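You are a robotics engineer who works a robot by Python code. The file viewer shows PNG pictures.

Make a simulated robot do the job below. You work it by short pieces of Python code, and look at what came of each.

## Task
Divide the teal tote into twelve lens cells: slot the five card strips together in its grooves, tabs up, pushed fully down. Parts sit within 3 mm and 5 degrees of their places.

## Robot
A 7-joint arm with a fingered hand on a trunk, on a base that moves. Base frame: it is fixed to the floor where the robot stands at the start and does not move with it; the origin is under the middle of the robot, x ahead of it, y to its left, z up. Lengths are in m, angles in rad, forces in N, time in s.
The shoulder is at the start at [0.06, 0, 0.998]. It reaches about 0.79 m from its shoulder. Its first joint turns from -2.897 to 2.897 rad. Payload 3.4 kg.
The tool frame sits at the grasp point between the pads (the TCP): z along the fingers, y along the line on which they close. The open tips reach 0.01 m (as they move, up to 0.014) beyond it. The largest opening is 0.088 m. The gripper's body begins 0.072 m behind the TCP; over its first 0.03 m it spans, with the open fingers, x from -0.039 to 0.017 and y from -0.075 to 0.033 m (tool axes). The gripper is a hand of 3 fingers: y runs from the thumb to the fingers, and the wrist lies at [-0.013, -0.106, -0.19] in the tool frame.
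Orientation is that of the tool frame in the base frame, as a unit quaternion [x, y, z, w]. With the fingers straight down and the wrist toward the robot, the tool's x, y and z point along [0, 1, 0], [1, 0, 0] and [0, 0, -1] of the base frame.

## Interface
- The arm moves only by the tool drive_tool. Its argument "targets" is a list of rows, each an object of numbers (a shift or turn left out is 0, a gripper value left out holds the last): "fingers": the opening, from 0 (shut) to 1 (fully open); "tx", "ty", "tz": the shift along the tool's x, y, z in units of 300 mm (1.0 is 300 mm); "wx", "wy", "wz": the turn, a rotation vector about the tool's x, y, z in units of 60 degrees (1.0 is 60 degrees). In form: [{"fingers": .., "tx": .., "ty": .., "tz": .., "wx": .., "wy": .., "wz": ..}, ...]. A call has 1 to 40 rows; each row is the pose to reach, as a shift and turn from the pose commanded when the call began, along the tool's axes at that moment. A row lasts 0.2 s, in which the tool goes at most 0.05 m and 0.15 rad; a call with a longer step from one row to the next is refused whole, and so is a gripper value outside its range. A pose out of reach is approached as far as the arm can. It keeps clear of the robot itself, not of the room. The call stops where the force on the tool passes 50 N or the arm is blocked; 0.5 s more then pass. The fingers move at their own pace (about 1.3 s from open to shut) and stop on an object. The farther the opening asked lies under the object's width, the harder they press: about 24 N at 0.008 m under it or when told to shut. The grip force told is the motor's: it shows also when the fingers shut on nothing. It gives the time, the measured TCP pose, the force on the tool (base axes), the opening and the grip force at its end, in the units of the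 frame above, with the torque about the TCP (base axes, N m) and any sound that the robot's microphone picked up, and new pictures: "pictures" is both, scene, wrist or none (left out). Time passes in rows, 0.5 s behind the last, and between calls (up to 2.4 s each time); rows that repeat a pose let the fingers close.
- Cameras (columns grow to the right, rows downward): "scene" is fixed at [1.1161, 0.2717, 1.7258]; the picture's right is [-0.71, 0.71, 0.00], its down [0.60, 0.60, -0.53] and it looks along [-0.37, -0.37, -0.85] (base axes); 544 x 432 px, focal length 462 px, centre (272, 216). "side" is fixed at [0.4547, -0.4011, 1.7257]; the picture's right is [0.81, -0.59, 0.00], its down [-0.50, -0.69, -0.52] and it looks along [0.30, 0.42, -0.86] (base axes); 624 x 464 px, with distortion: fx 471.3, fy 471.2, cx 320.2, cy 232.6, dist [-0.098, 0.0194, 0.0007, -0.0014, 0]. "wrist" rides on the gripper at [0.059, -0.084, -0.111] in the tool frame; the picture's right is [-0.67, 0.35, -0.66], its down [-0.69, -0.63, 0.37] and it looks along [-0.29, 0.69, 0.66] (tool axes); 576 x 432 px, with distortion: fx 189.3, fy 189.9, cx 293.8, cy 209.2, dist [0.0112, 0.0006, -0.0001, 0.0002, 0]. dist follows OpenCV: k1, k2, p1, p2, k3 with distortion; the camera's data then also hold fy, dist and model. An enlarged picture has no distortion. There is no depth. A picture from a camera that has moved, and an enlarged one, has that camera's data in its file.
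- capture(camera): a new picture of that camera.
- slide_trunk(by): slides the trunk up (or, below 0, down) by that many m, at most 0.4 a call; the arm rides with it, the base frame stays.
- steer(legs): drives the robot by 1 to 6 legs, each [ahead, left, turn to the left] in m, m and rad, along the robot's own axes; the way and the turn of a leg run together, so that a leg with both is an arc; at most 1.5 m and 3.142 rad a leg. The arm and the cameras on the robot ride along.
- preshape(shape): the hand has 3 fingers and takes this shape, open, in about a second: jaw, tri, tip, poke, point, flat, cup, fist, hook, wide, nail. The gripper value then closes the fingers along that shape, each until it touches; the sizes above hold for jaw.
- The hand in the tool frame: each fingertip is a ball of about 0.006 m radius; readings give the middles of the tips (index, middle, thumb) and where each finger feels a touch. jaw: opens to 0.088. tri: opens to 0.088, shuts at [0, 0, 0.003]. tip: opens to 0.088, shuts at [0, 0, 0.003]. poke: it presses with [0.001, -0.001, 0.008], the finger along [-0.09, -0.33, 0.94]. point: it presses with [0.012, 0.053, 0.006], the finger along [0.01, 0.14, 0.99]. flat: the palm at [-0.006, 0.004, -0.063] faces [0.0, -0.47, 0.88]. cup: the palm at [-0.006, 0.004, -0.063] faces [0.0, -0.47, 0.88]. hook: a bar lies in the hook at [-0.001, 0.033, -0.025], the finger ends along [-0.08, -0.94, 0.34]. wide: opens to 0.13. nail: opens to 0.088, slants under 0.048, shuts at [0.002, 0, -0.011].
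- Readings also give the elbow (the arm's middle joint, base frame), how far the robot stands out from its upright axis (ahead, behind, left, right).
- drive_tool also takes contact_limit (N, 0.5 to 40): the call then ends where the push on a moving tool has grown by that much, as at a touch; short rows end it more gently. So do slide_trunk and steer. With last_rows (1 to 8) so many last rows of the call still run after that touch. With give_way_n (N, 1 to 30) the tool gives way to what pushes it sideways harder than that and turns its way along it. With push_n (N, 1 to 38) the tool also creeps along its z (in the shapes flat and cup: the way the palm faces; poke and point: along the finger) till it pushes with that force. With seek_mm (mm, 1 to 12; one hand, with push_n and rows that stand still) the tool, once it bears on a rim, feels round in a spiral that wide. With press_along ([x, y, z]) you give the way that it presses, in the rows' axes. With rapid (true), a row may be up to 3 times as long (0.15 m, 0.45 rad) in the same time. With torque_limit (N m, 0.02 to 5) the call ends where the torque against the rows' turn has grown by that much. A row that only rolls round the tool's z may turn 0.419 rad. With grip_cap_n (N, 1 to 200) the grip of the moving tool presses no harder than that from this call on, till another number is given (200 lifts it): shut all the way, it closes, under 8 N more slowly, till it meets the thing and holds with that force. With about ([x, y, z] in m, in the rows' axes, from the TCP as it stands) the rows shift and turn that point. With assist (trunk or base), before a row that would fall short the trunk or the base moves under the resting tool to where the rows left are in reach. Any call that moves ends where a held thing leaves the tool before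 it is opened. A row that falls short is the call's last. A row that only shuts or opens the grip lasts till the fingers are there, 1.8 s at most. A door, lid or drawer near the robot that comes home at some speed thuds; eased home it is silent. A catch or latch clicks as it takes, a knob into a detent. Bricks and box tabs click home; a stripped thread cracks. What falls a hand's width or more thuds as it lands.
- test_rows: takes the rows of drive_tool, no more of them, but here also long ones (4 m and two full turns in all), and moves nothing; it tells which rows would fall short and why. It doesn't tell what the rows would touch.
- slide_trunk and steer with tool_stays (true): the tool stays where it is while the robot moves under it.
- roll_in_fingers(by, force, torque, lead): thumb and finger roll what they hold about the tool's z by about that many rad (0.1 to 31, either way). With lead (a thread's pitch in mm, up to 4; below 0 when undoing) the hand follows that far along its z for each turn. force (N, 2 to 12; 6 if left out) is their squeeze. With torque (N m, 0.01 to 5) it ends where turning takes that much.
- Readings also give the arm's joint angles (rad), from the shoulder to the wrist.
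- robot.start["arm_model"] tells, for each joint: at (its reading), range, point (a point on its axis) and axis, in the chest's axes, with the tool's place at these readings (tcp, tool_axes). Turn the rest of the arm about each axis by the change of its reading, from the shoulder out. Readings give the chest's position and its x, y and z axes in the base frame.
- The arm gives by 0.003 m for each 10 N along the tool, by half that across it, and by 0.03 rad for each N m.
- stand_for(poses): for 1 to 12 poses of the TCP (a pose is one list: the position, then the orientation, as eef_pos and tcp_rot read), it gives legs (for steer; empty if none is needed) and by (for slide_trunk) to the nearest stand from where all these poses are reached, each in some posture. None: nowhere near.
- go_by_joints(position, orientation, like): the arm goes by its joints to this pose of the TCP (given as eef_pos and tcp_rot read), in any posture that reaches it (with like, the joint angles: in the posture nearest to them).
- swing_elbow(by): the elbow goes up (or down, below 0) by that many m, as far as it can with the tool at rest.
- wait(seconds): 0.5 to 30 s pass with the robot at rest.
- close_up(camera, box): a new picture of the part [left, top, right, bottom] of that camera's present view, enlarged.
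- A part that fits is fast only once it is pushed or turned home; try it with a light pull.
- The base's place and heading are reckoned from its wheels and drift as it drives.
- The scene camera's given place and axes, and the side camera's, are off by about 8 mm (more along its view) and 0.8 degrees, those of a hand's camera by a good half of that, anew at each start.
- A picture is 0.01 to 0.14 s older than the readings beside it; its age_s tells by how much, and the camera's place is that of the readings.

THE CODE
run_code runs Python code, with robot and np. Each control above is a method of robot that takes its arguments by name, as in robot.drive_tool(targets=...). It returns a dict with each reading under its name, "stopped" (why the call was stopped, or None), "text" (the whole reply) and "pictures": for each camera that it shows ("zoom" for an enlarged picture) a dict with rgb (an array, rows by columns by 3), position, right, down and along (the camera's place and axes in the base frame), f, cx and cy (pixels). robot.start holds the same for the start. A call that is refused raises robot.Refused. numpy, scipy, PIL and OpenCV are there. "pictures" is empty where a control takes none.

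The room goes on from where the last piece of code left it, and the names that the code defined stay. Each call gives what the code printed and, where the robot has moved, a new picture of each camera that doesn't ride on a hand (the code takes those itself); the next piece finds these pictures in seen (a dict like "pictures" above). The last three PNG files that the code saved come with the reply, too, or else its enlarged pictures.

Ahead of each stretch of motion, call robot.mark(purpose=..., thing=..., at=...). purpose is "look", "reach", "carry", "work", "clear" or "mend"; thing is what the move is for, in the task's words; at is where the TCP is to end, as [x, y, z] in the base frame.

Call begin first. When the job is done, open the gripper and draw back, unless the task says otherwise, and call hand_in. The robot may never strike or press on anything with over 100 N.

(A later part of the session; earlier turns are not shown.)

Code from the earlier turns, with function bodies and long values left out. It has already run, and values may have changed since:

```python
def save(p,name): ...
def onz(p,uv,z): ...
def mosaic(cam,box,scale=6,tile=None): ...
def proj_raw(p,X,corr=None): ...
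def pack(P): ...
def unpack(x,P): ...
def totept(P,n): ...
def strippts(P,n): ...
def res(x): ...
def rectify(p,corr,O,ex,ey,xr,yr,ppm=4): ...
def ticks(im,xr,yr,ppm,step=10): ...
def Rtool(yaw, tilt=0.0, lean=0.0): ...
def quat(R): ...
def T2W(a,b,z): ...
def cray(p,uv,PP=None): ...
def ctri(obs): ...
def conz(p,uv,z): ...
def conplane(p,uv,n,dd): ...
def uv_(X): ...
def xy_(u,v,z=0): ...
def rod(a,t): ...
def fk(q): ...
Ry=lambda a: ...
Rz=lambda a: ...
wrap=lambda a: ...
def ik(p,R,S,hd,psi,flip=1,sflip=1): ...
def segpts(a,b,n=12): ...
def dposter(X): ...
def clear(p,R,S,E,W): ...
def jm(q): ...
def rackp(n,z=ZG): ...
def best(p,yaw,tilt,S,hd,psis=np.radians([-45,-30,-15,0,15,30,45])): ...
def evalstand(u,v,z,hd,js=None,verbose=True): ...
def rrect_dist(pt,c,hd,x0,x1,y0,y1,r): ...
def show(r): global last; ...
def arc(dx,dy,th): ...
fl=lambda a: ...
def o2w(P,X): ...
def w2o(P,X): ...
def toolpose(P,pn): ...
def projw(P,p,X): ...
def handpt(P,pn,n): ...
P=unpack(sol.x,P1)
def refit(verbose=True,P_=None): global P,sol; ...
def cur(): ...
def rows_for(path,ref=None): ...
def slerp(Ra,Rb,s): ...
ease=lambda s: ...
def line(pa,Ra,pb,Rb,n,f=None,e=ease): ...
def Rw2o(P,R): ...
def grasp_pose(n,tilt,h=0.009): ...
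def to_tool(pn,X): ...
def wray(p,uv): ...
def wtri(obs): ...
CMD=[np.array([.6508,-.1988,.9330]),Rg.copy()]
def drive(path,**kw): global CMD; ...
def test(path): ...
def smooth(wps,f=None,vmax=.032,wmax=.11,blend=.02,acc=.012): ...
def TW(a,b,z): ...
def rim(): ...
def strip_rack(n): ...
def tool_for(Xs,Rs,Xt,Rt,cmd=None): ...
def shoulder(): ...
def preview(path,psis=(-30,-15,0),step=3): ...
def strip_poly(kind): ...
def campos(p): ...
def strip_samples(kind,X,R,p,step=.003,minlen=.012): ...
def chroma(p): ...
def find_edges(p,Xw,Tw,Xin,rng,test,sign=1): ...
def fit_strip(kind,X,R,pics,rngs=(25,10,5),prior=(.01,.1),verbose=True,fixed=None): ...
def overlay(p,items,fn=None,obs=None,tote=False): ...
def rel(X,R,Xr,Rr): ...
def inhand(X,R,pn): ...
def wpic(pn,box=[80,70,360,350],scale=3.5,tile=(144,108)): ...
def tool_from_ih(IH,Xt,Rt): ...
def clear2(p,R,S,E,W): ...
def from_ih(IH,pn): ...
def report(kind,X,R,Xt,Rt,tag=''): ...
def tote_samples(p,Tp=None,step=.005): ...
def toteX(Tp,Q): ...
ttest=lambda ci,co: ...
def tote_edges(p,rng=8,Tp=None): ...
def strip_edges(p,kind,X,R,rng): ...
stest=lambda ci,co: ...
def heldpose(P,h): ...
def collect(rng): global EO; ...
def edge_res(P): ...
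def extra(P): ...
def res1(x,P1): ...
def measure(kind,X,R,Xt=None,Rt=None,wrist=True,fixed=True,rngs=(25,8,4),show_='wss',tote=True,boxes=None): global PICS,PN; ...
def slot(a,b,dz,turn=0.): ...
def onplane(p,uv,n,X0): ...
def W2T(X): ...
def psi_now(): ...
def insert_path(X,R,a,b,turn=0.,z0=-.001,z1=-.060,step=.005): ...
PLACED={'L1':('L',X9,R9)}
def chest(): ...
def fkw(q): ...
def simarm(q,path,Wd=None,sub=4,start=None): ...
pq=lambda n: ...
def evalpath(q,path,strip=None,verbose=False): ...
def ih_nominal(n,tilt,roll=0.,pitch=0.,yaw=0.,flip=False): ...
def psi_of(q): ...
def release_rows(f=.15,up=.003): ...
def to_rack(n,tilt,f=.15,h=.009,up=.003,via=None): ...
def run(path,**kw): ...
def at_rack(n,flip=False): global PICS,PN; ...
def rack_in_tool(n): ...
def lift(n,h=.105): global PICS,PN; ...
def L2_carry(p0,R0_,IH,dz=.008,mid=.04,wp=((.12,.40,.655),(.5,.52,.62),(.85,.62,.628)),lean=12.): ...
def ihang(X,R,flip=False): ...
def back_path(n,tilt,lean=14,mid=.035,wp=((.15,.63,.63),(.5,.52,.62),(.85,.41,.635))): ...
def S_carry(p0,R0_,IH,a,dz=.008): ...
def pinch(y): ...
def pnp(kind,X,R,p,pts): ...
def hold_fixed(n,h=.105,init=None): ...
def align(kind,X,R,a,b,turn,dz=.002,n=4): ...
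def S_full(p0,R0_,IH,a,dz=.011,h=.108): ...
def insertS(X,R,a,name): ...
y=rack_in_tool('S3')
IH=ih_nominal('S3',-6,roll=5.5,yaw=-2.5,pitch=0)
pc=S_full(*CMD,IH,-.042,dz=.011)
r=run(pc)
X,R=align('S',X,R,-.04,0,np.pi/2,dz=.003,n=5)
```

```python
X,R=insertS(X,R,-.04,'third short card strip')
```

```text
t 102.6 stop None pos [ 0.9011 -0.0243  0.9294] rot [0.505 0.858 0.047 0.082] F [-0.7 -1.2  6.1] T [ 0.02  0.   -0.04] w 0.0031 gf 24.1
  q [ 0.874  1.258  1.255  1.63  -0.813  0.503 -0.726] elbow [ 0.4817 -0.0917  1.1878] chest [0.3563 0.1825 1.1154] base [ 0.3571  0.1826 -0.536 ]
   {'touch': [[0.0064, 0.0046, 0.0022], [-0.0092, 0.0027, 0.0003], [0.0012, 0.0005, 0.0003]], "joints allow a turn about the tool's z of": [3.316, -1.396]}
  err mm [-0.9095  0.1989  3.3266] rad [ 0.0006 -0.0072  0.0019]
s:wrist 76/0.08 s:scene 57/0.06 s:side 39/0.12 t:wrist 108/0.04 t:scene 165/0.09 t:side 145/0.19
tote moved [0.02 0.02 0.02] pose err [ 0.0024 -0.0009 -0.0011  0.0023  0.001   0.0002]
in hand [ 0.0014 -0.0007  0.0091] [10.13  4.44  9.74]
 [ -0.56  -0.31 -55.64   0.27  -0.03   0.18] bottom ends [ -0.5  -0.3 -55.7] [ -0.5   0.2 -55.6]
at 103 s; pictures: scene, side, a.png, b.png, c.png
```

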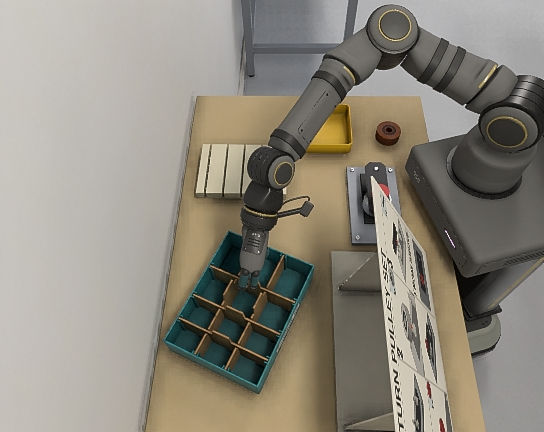

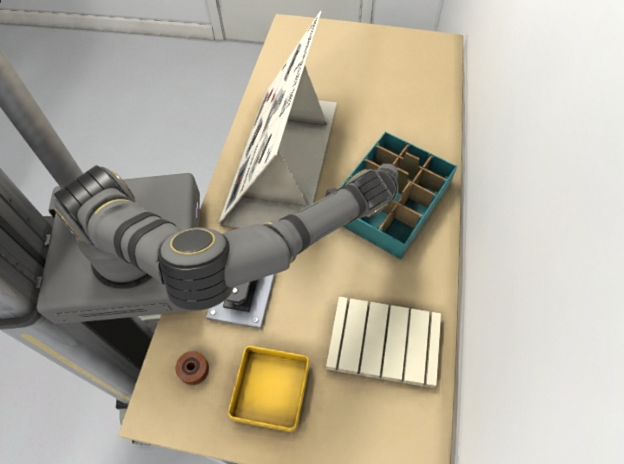

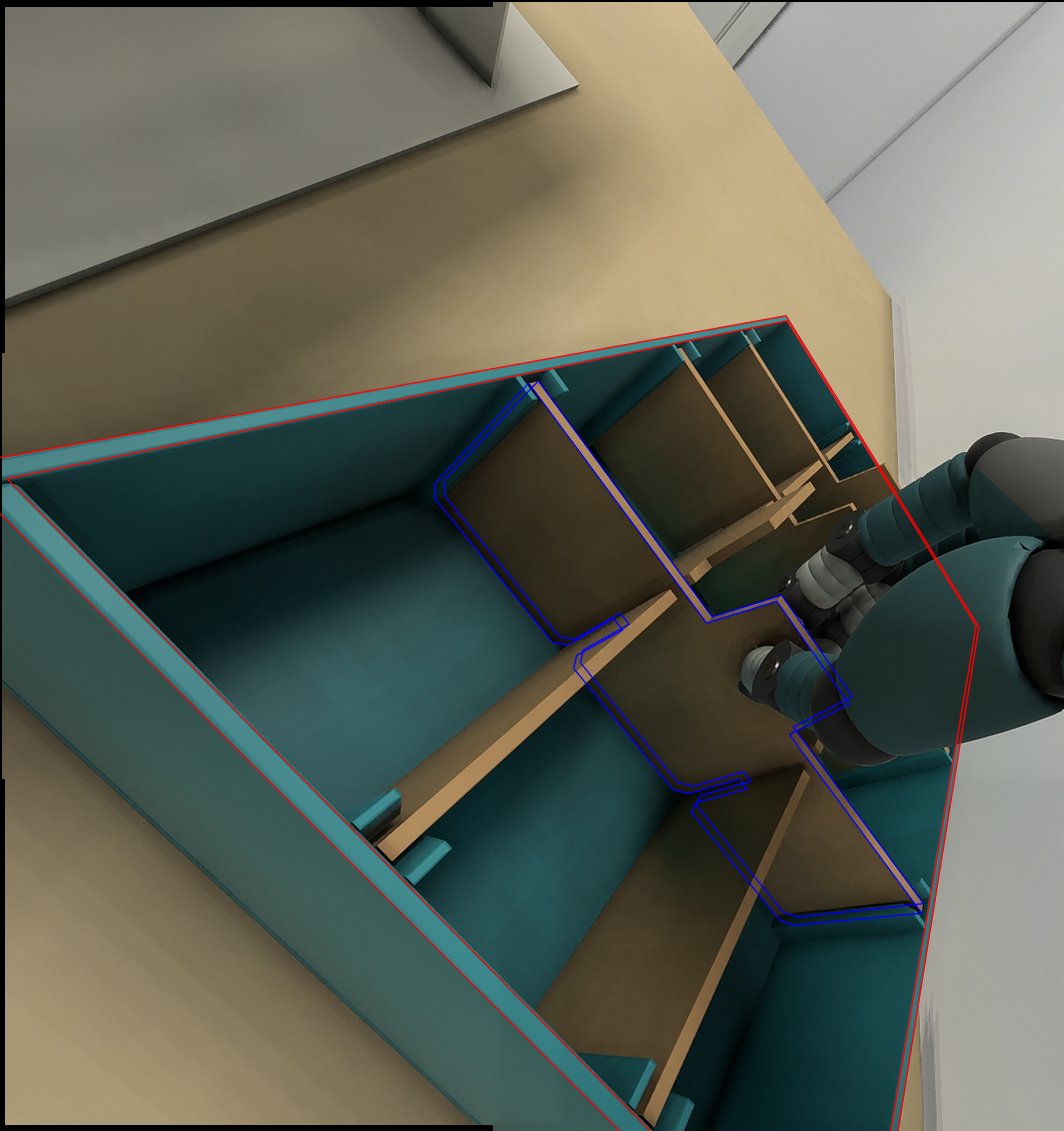

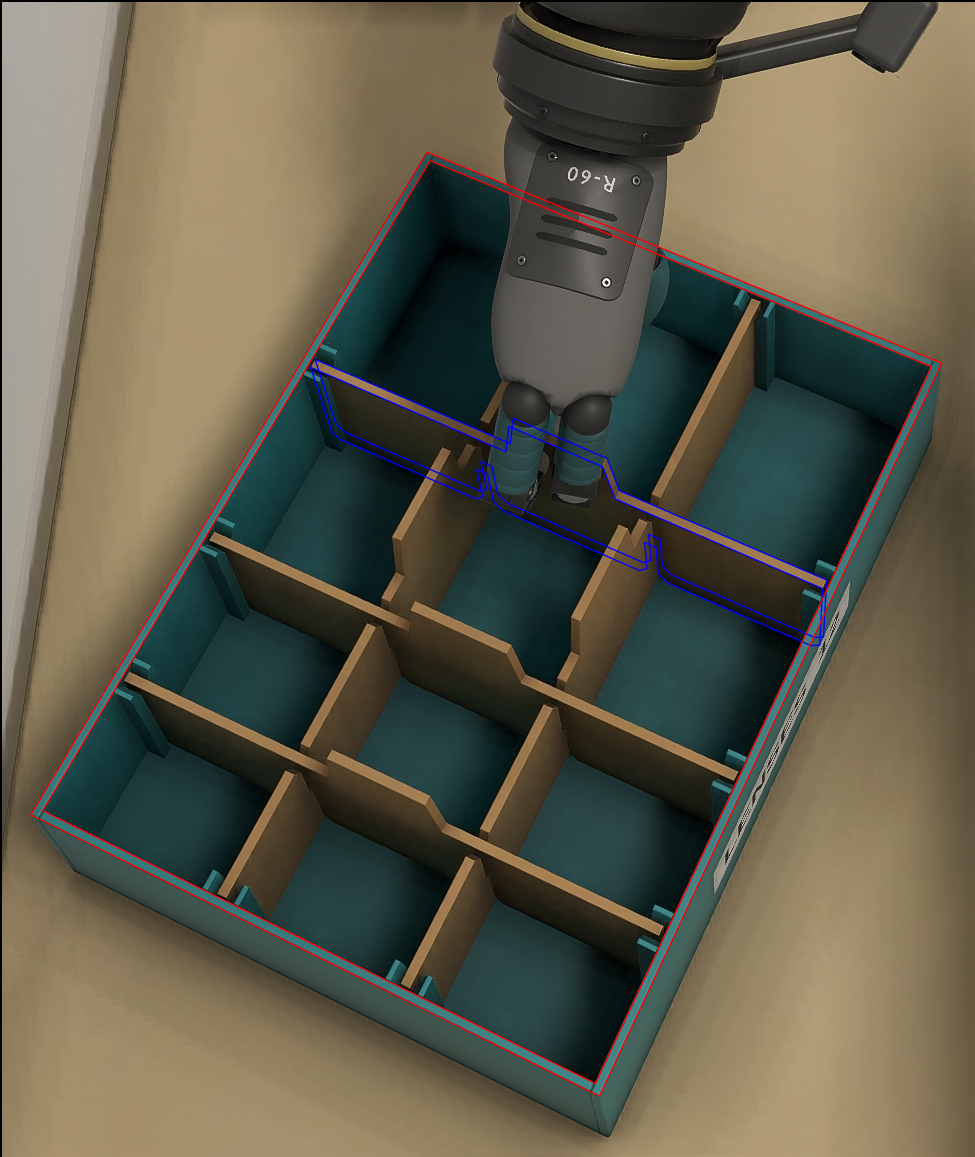

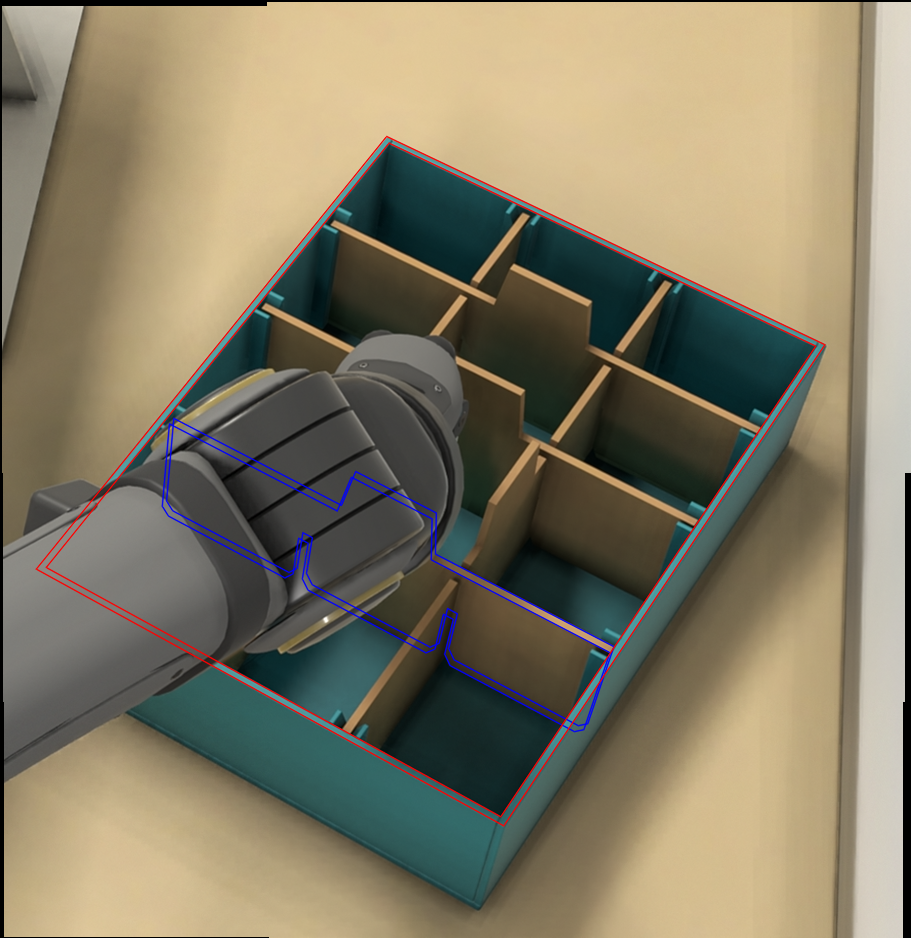

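```python
PLACED['S3']=('S',X,R)
p0,R0_=CMD;p1=p0+[0,0,.003];pe=w2o(P,xy_(.38,.64,1.08))[0];Re=Rtool(np.radians(-20),np.radians(-8))
pa=smooth([(p1,R0_),(p1+[0,0,.085],R0_),(pe,Re)],blend=.025,acc=.009)
pa=[(p,R_,.18 if p[2]<p1[2]+.07 else 1.0) for p,R_,_ in pa];path=release_rows(.18)+pa+[pa[-1]]
evalpath(np.array(last['joint angles']),path)
robot.mark(purpose='clear',thing='third short card strip',at=fl(pe))
r=run(path);print(r['trunk travel left (down, up)'])
a=mosaic('scene',[158,222,322,398]);b=mosaic('side',[322,122,466,264])
save(a,'a.png');save(b,'b.png')
for n,(aa,bb,turn) in dict(L1=(0,-.03,0),L2=(0,.03,0),S1=(.075,0,np.pi/2),S2=(.025,0,np.pi/2),S3=(-.04,0,np.pi/2)).items():
    Xt,Rt=slot(aa,bb,-.056,turn);Xn,Rn,o=fit_strip(n[0],Xt,Rt,[a,b],rngs=(8,4),prior=(.003,.03),verbose=False);PLACED[n]=(n[0],Xn,Rn)
    print(n,[len(v[1]) for v in o],'mm, deg off:',rel(Xn,Rn,Xt,Rt))
_=overlay(a,[(n[0],)+slot(aa,bb,-.056,turn) for n,(aa,bb,turn) in dict(L1=(0,-.03,0),L2=(0,.03,0),S1=(.075,0,np.pi/2),S2=(.025,0,np.pi/2),S3=(-.04,0,np.pi/2)).items()],'c.png',None,True)
```

```text
n 18 end q [ 1.63  0.55  1.49  1.88 -0.62  0.6  -0.17] min[fore,wrist,cam|wall wrist,cam|joint,q6,strip] [0.14  0.16  0.091 0.203 0.256 0.675 0.508 9.   ] dq 0.09
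t 106.4 stop None pos [ 0.7129 -0.1931  1.0778] rot [ 0.817  0.572 -0.057  0.041] F [0.  0.  0.9] T [0.01 0.01 0.  ] w 0.0831 gf 0.1
  q [ 1.627  0.571  1.491  1.887 -0.66   0.606 -0.141] elbow [0.3558 0.0119 1.3356] chest [0.3563 0.1815 1.1157] base [ 0.3571  0.1826 -0.536 ]
   {"joints allow a turn about the tool's z of": [2.793, -1.745]}
  err mm [-0.5082  0.4219 -0.9864] rad [-0.0015 -0.0014  0.    ]
[-0.589, 0.001]
L1 [124, 54] mm, deg off: [-0.18 -0.5   0.04 -0.07  0.09 -0.04]
L2 [127, 59] mm, deg off: [-0.3  -0.58  0.14 -0.07  0.08 -0.03]
S1 [62, 64] mm, deg off: [-0.87  0.59  0.36  0.09  0.06 -0.02]
S2 [66, 65] mm, deg off: [-0.25  0.08  0.33  0.06  0.07 -0.03]
S3 [71, 106] mm, deg off: [-0.37  0.17  0.31  0.1  -0.    0.05]
at 106 s; pictures: scene, side, a.png, b.png, c.png
```

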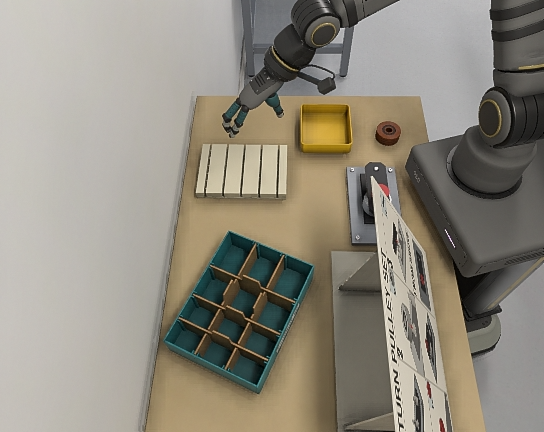

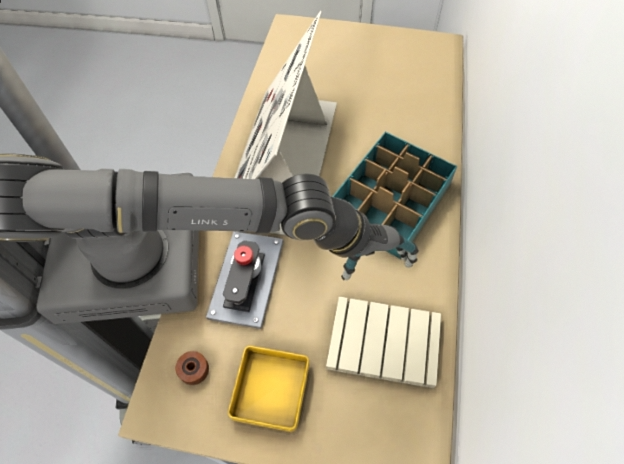

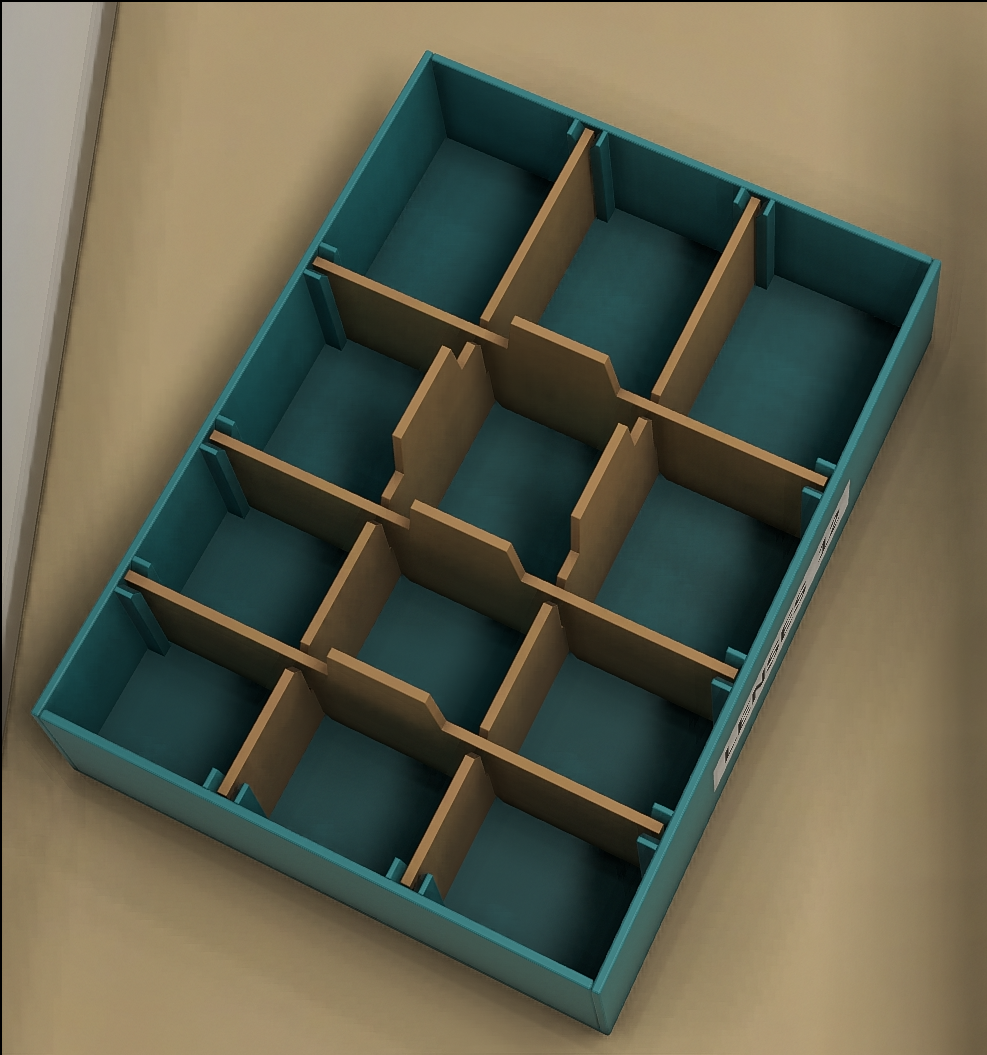

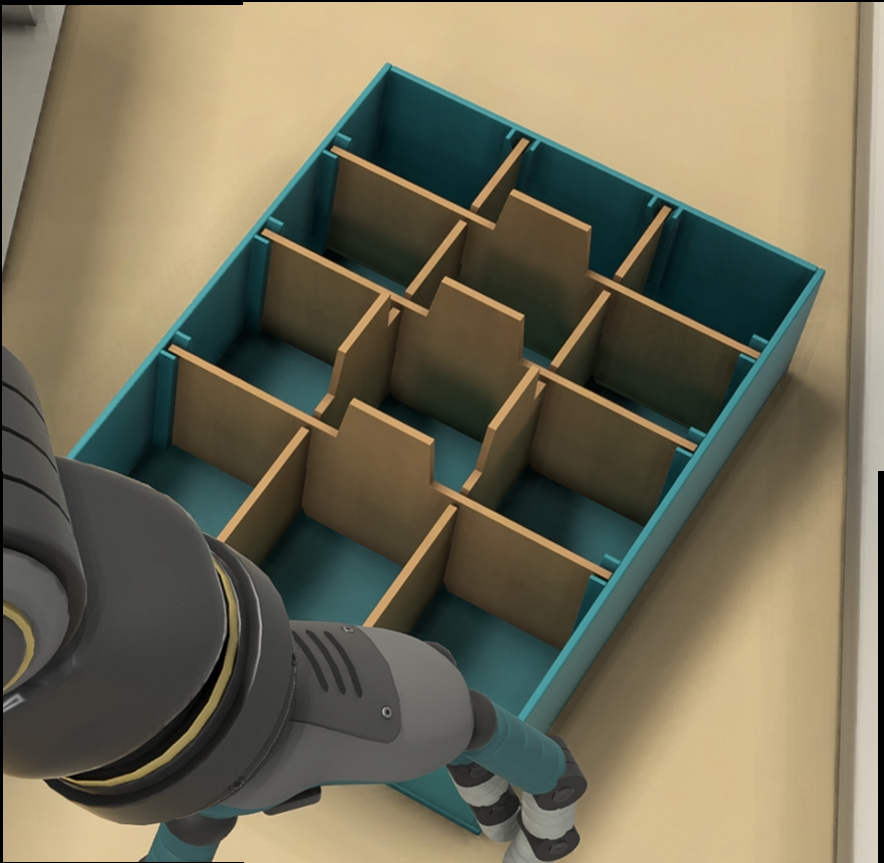

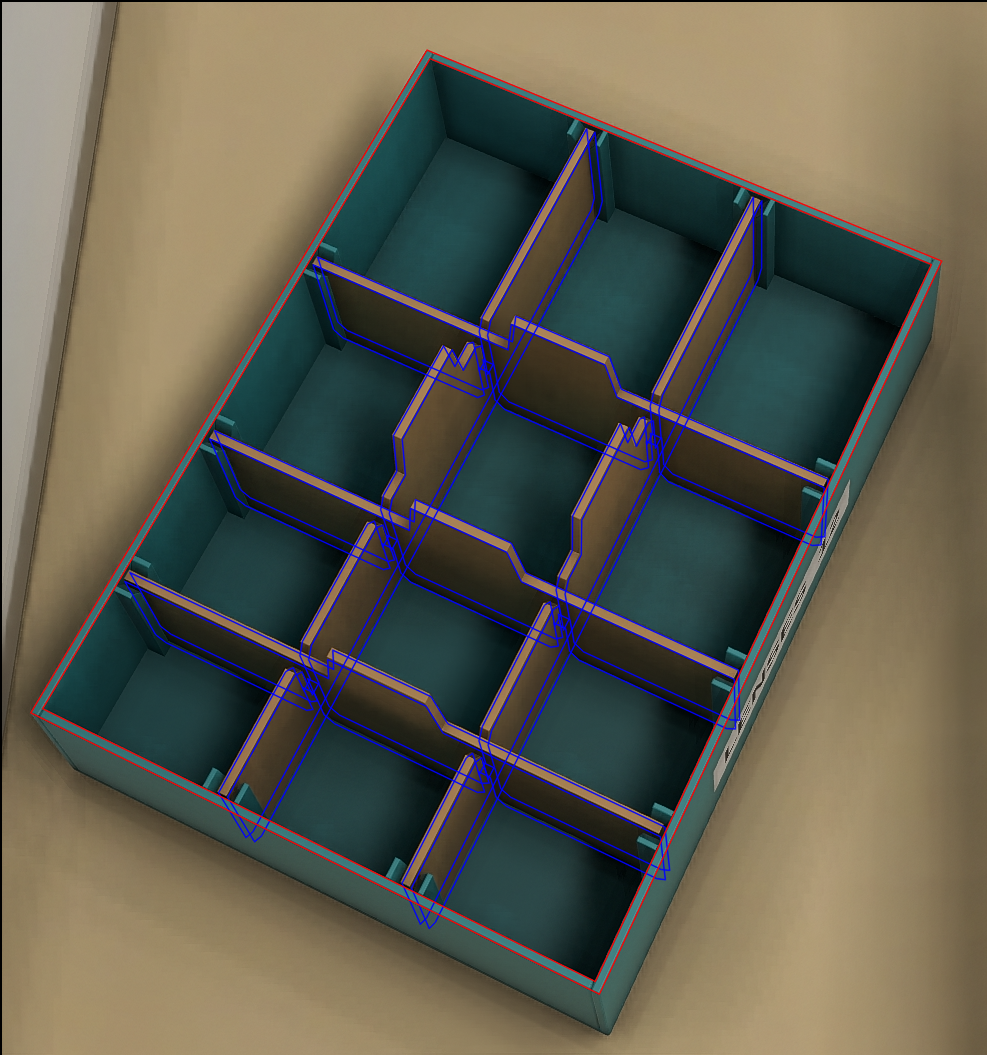

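Request:
hand_in()

```text
Handed in.
```

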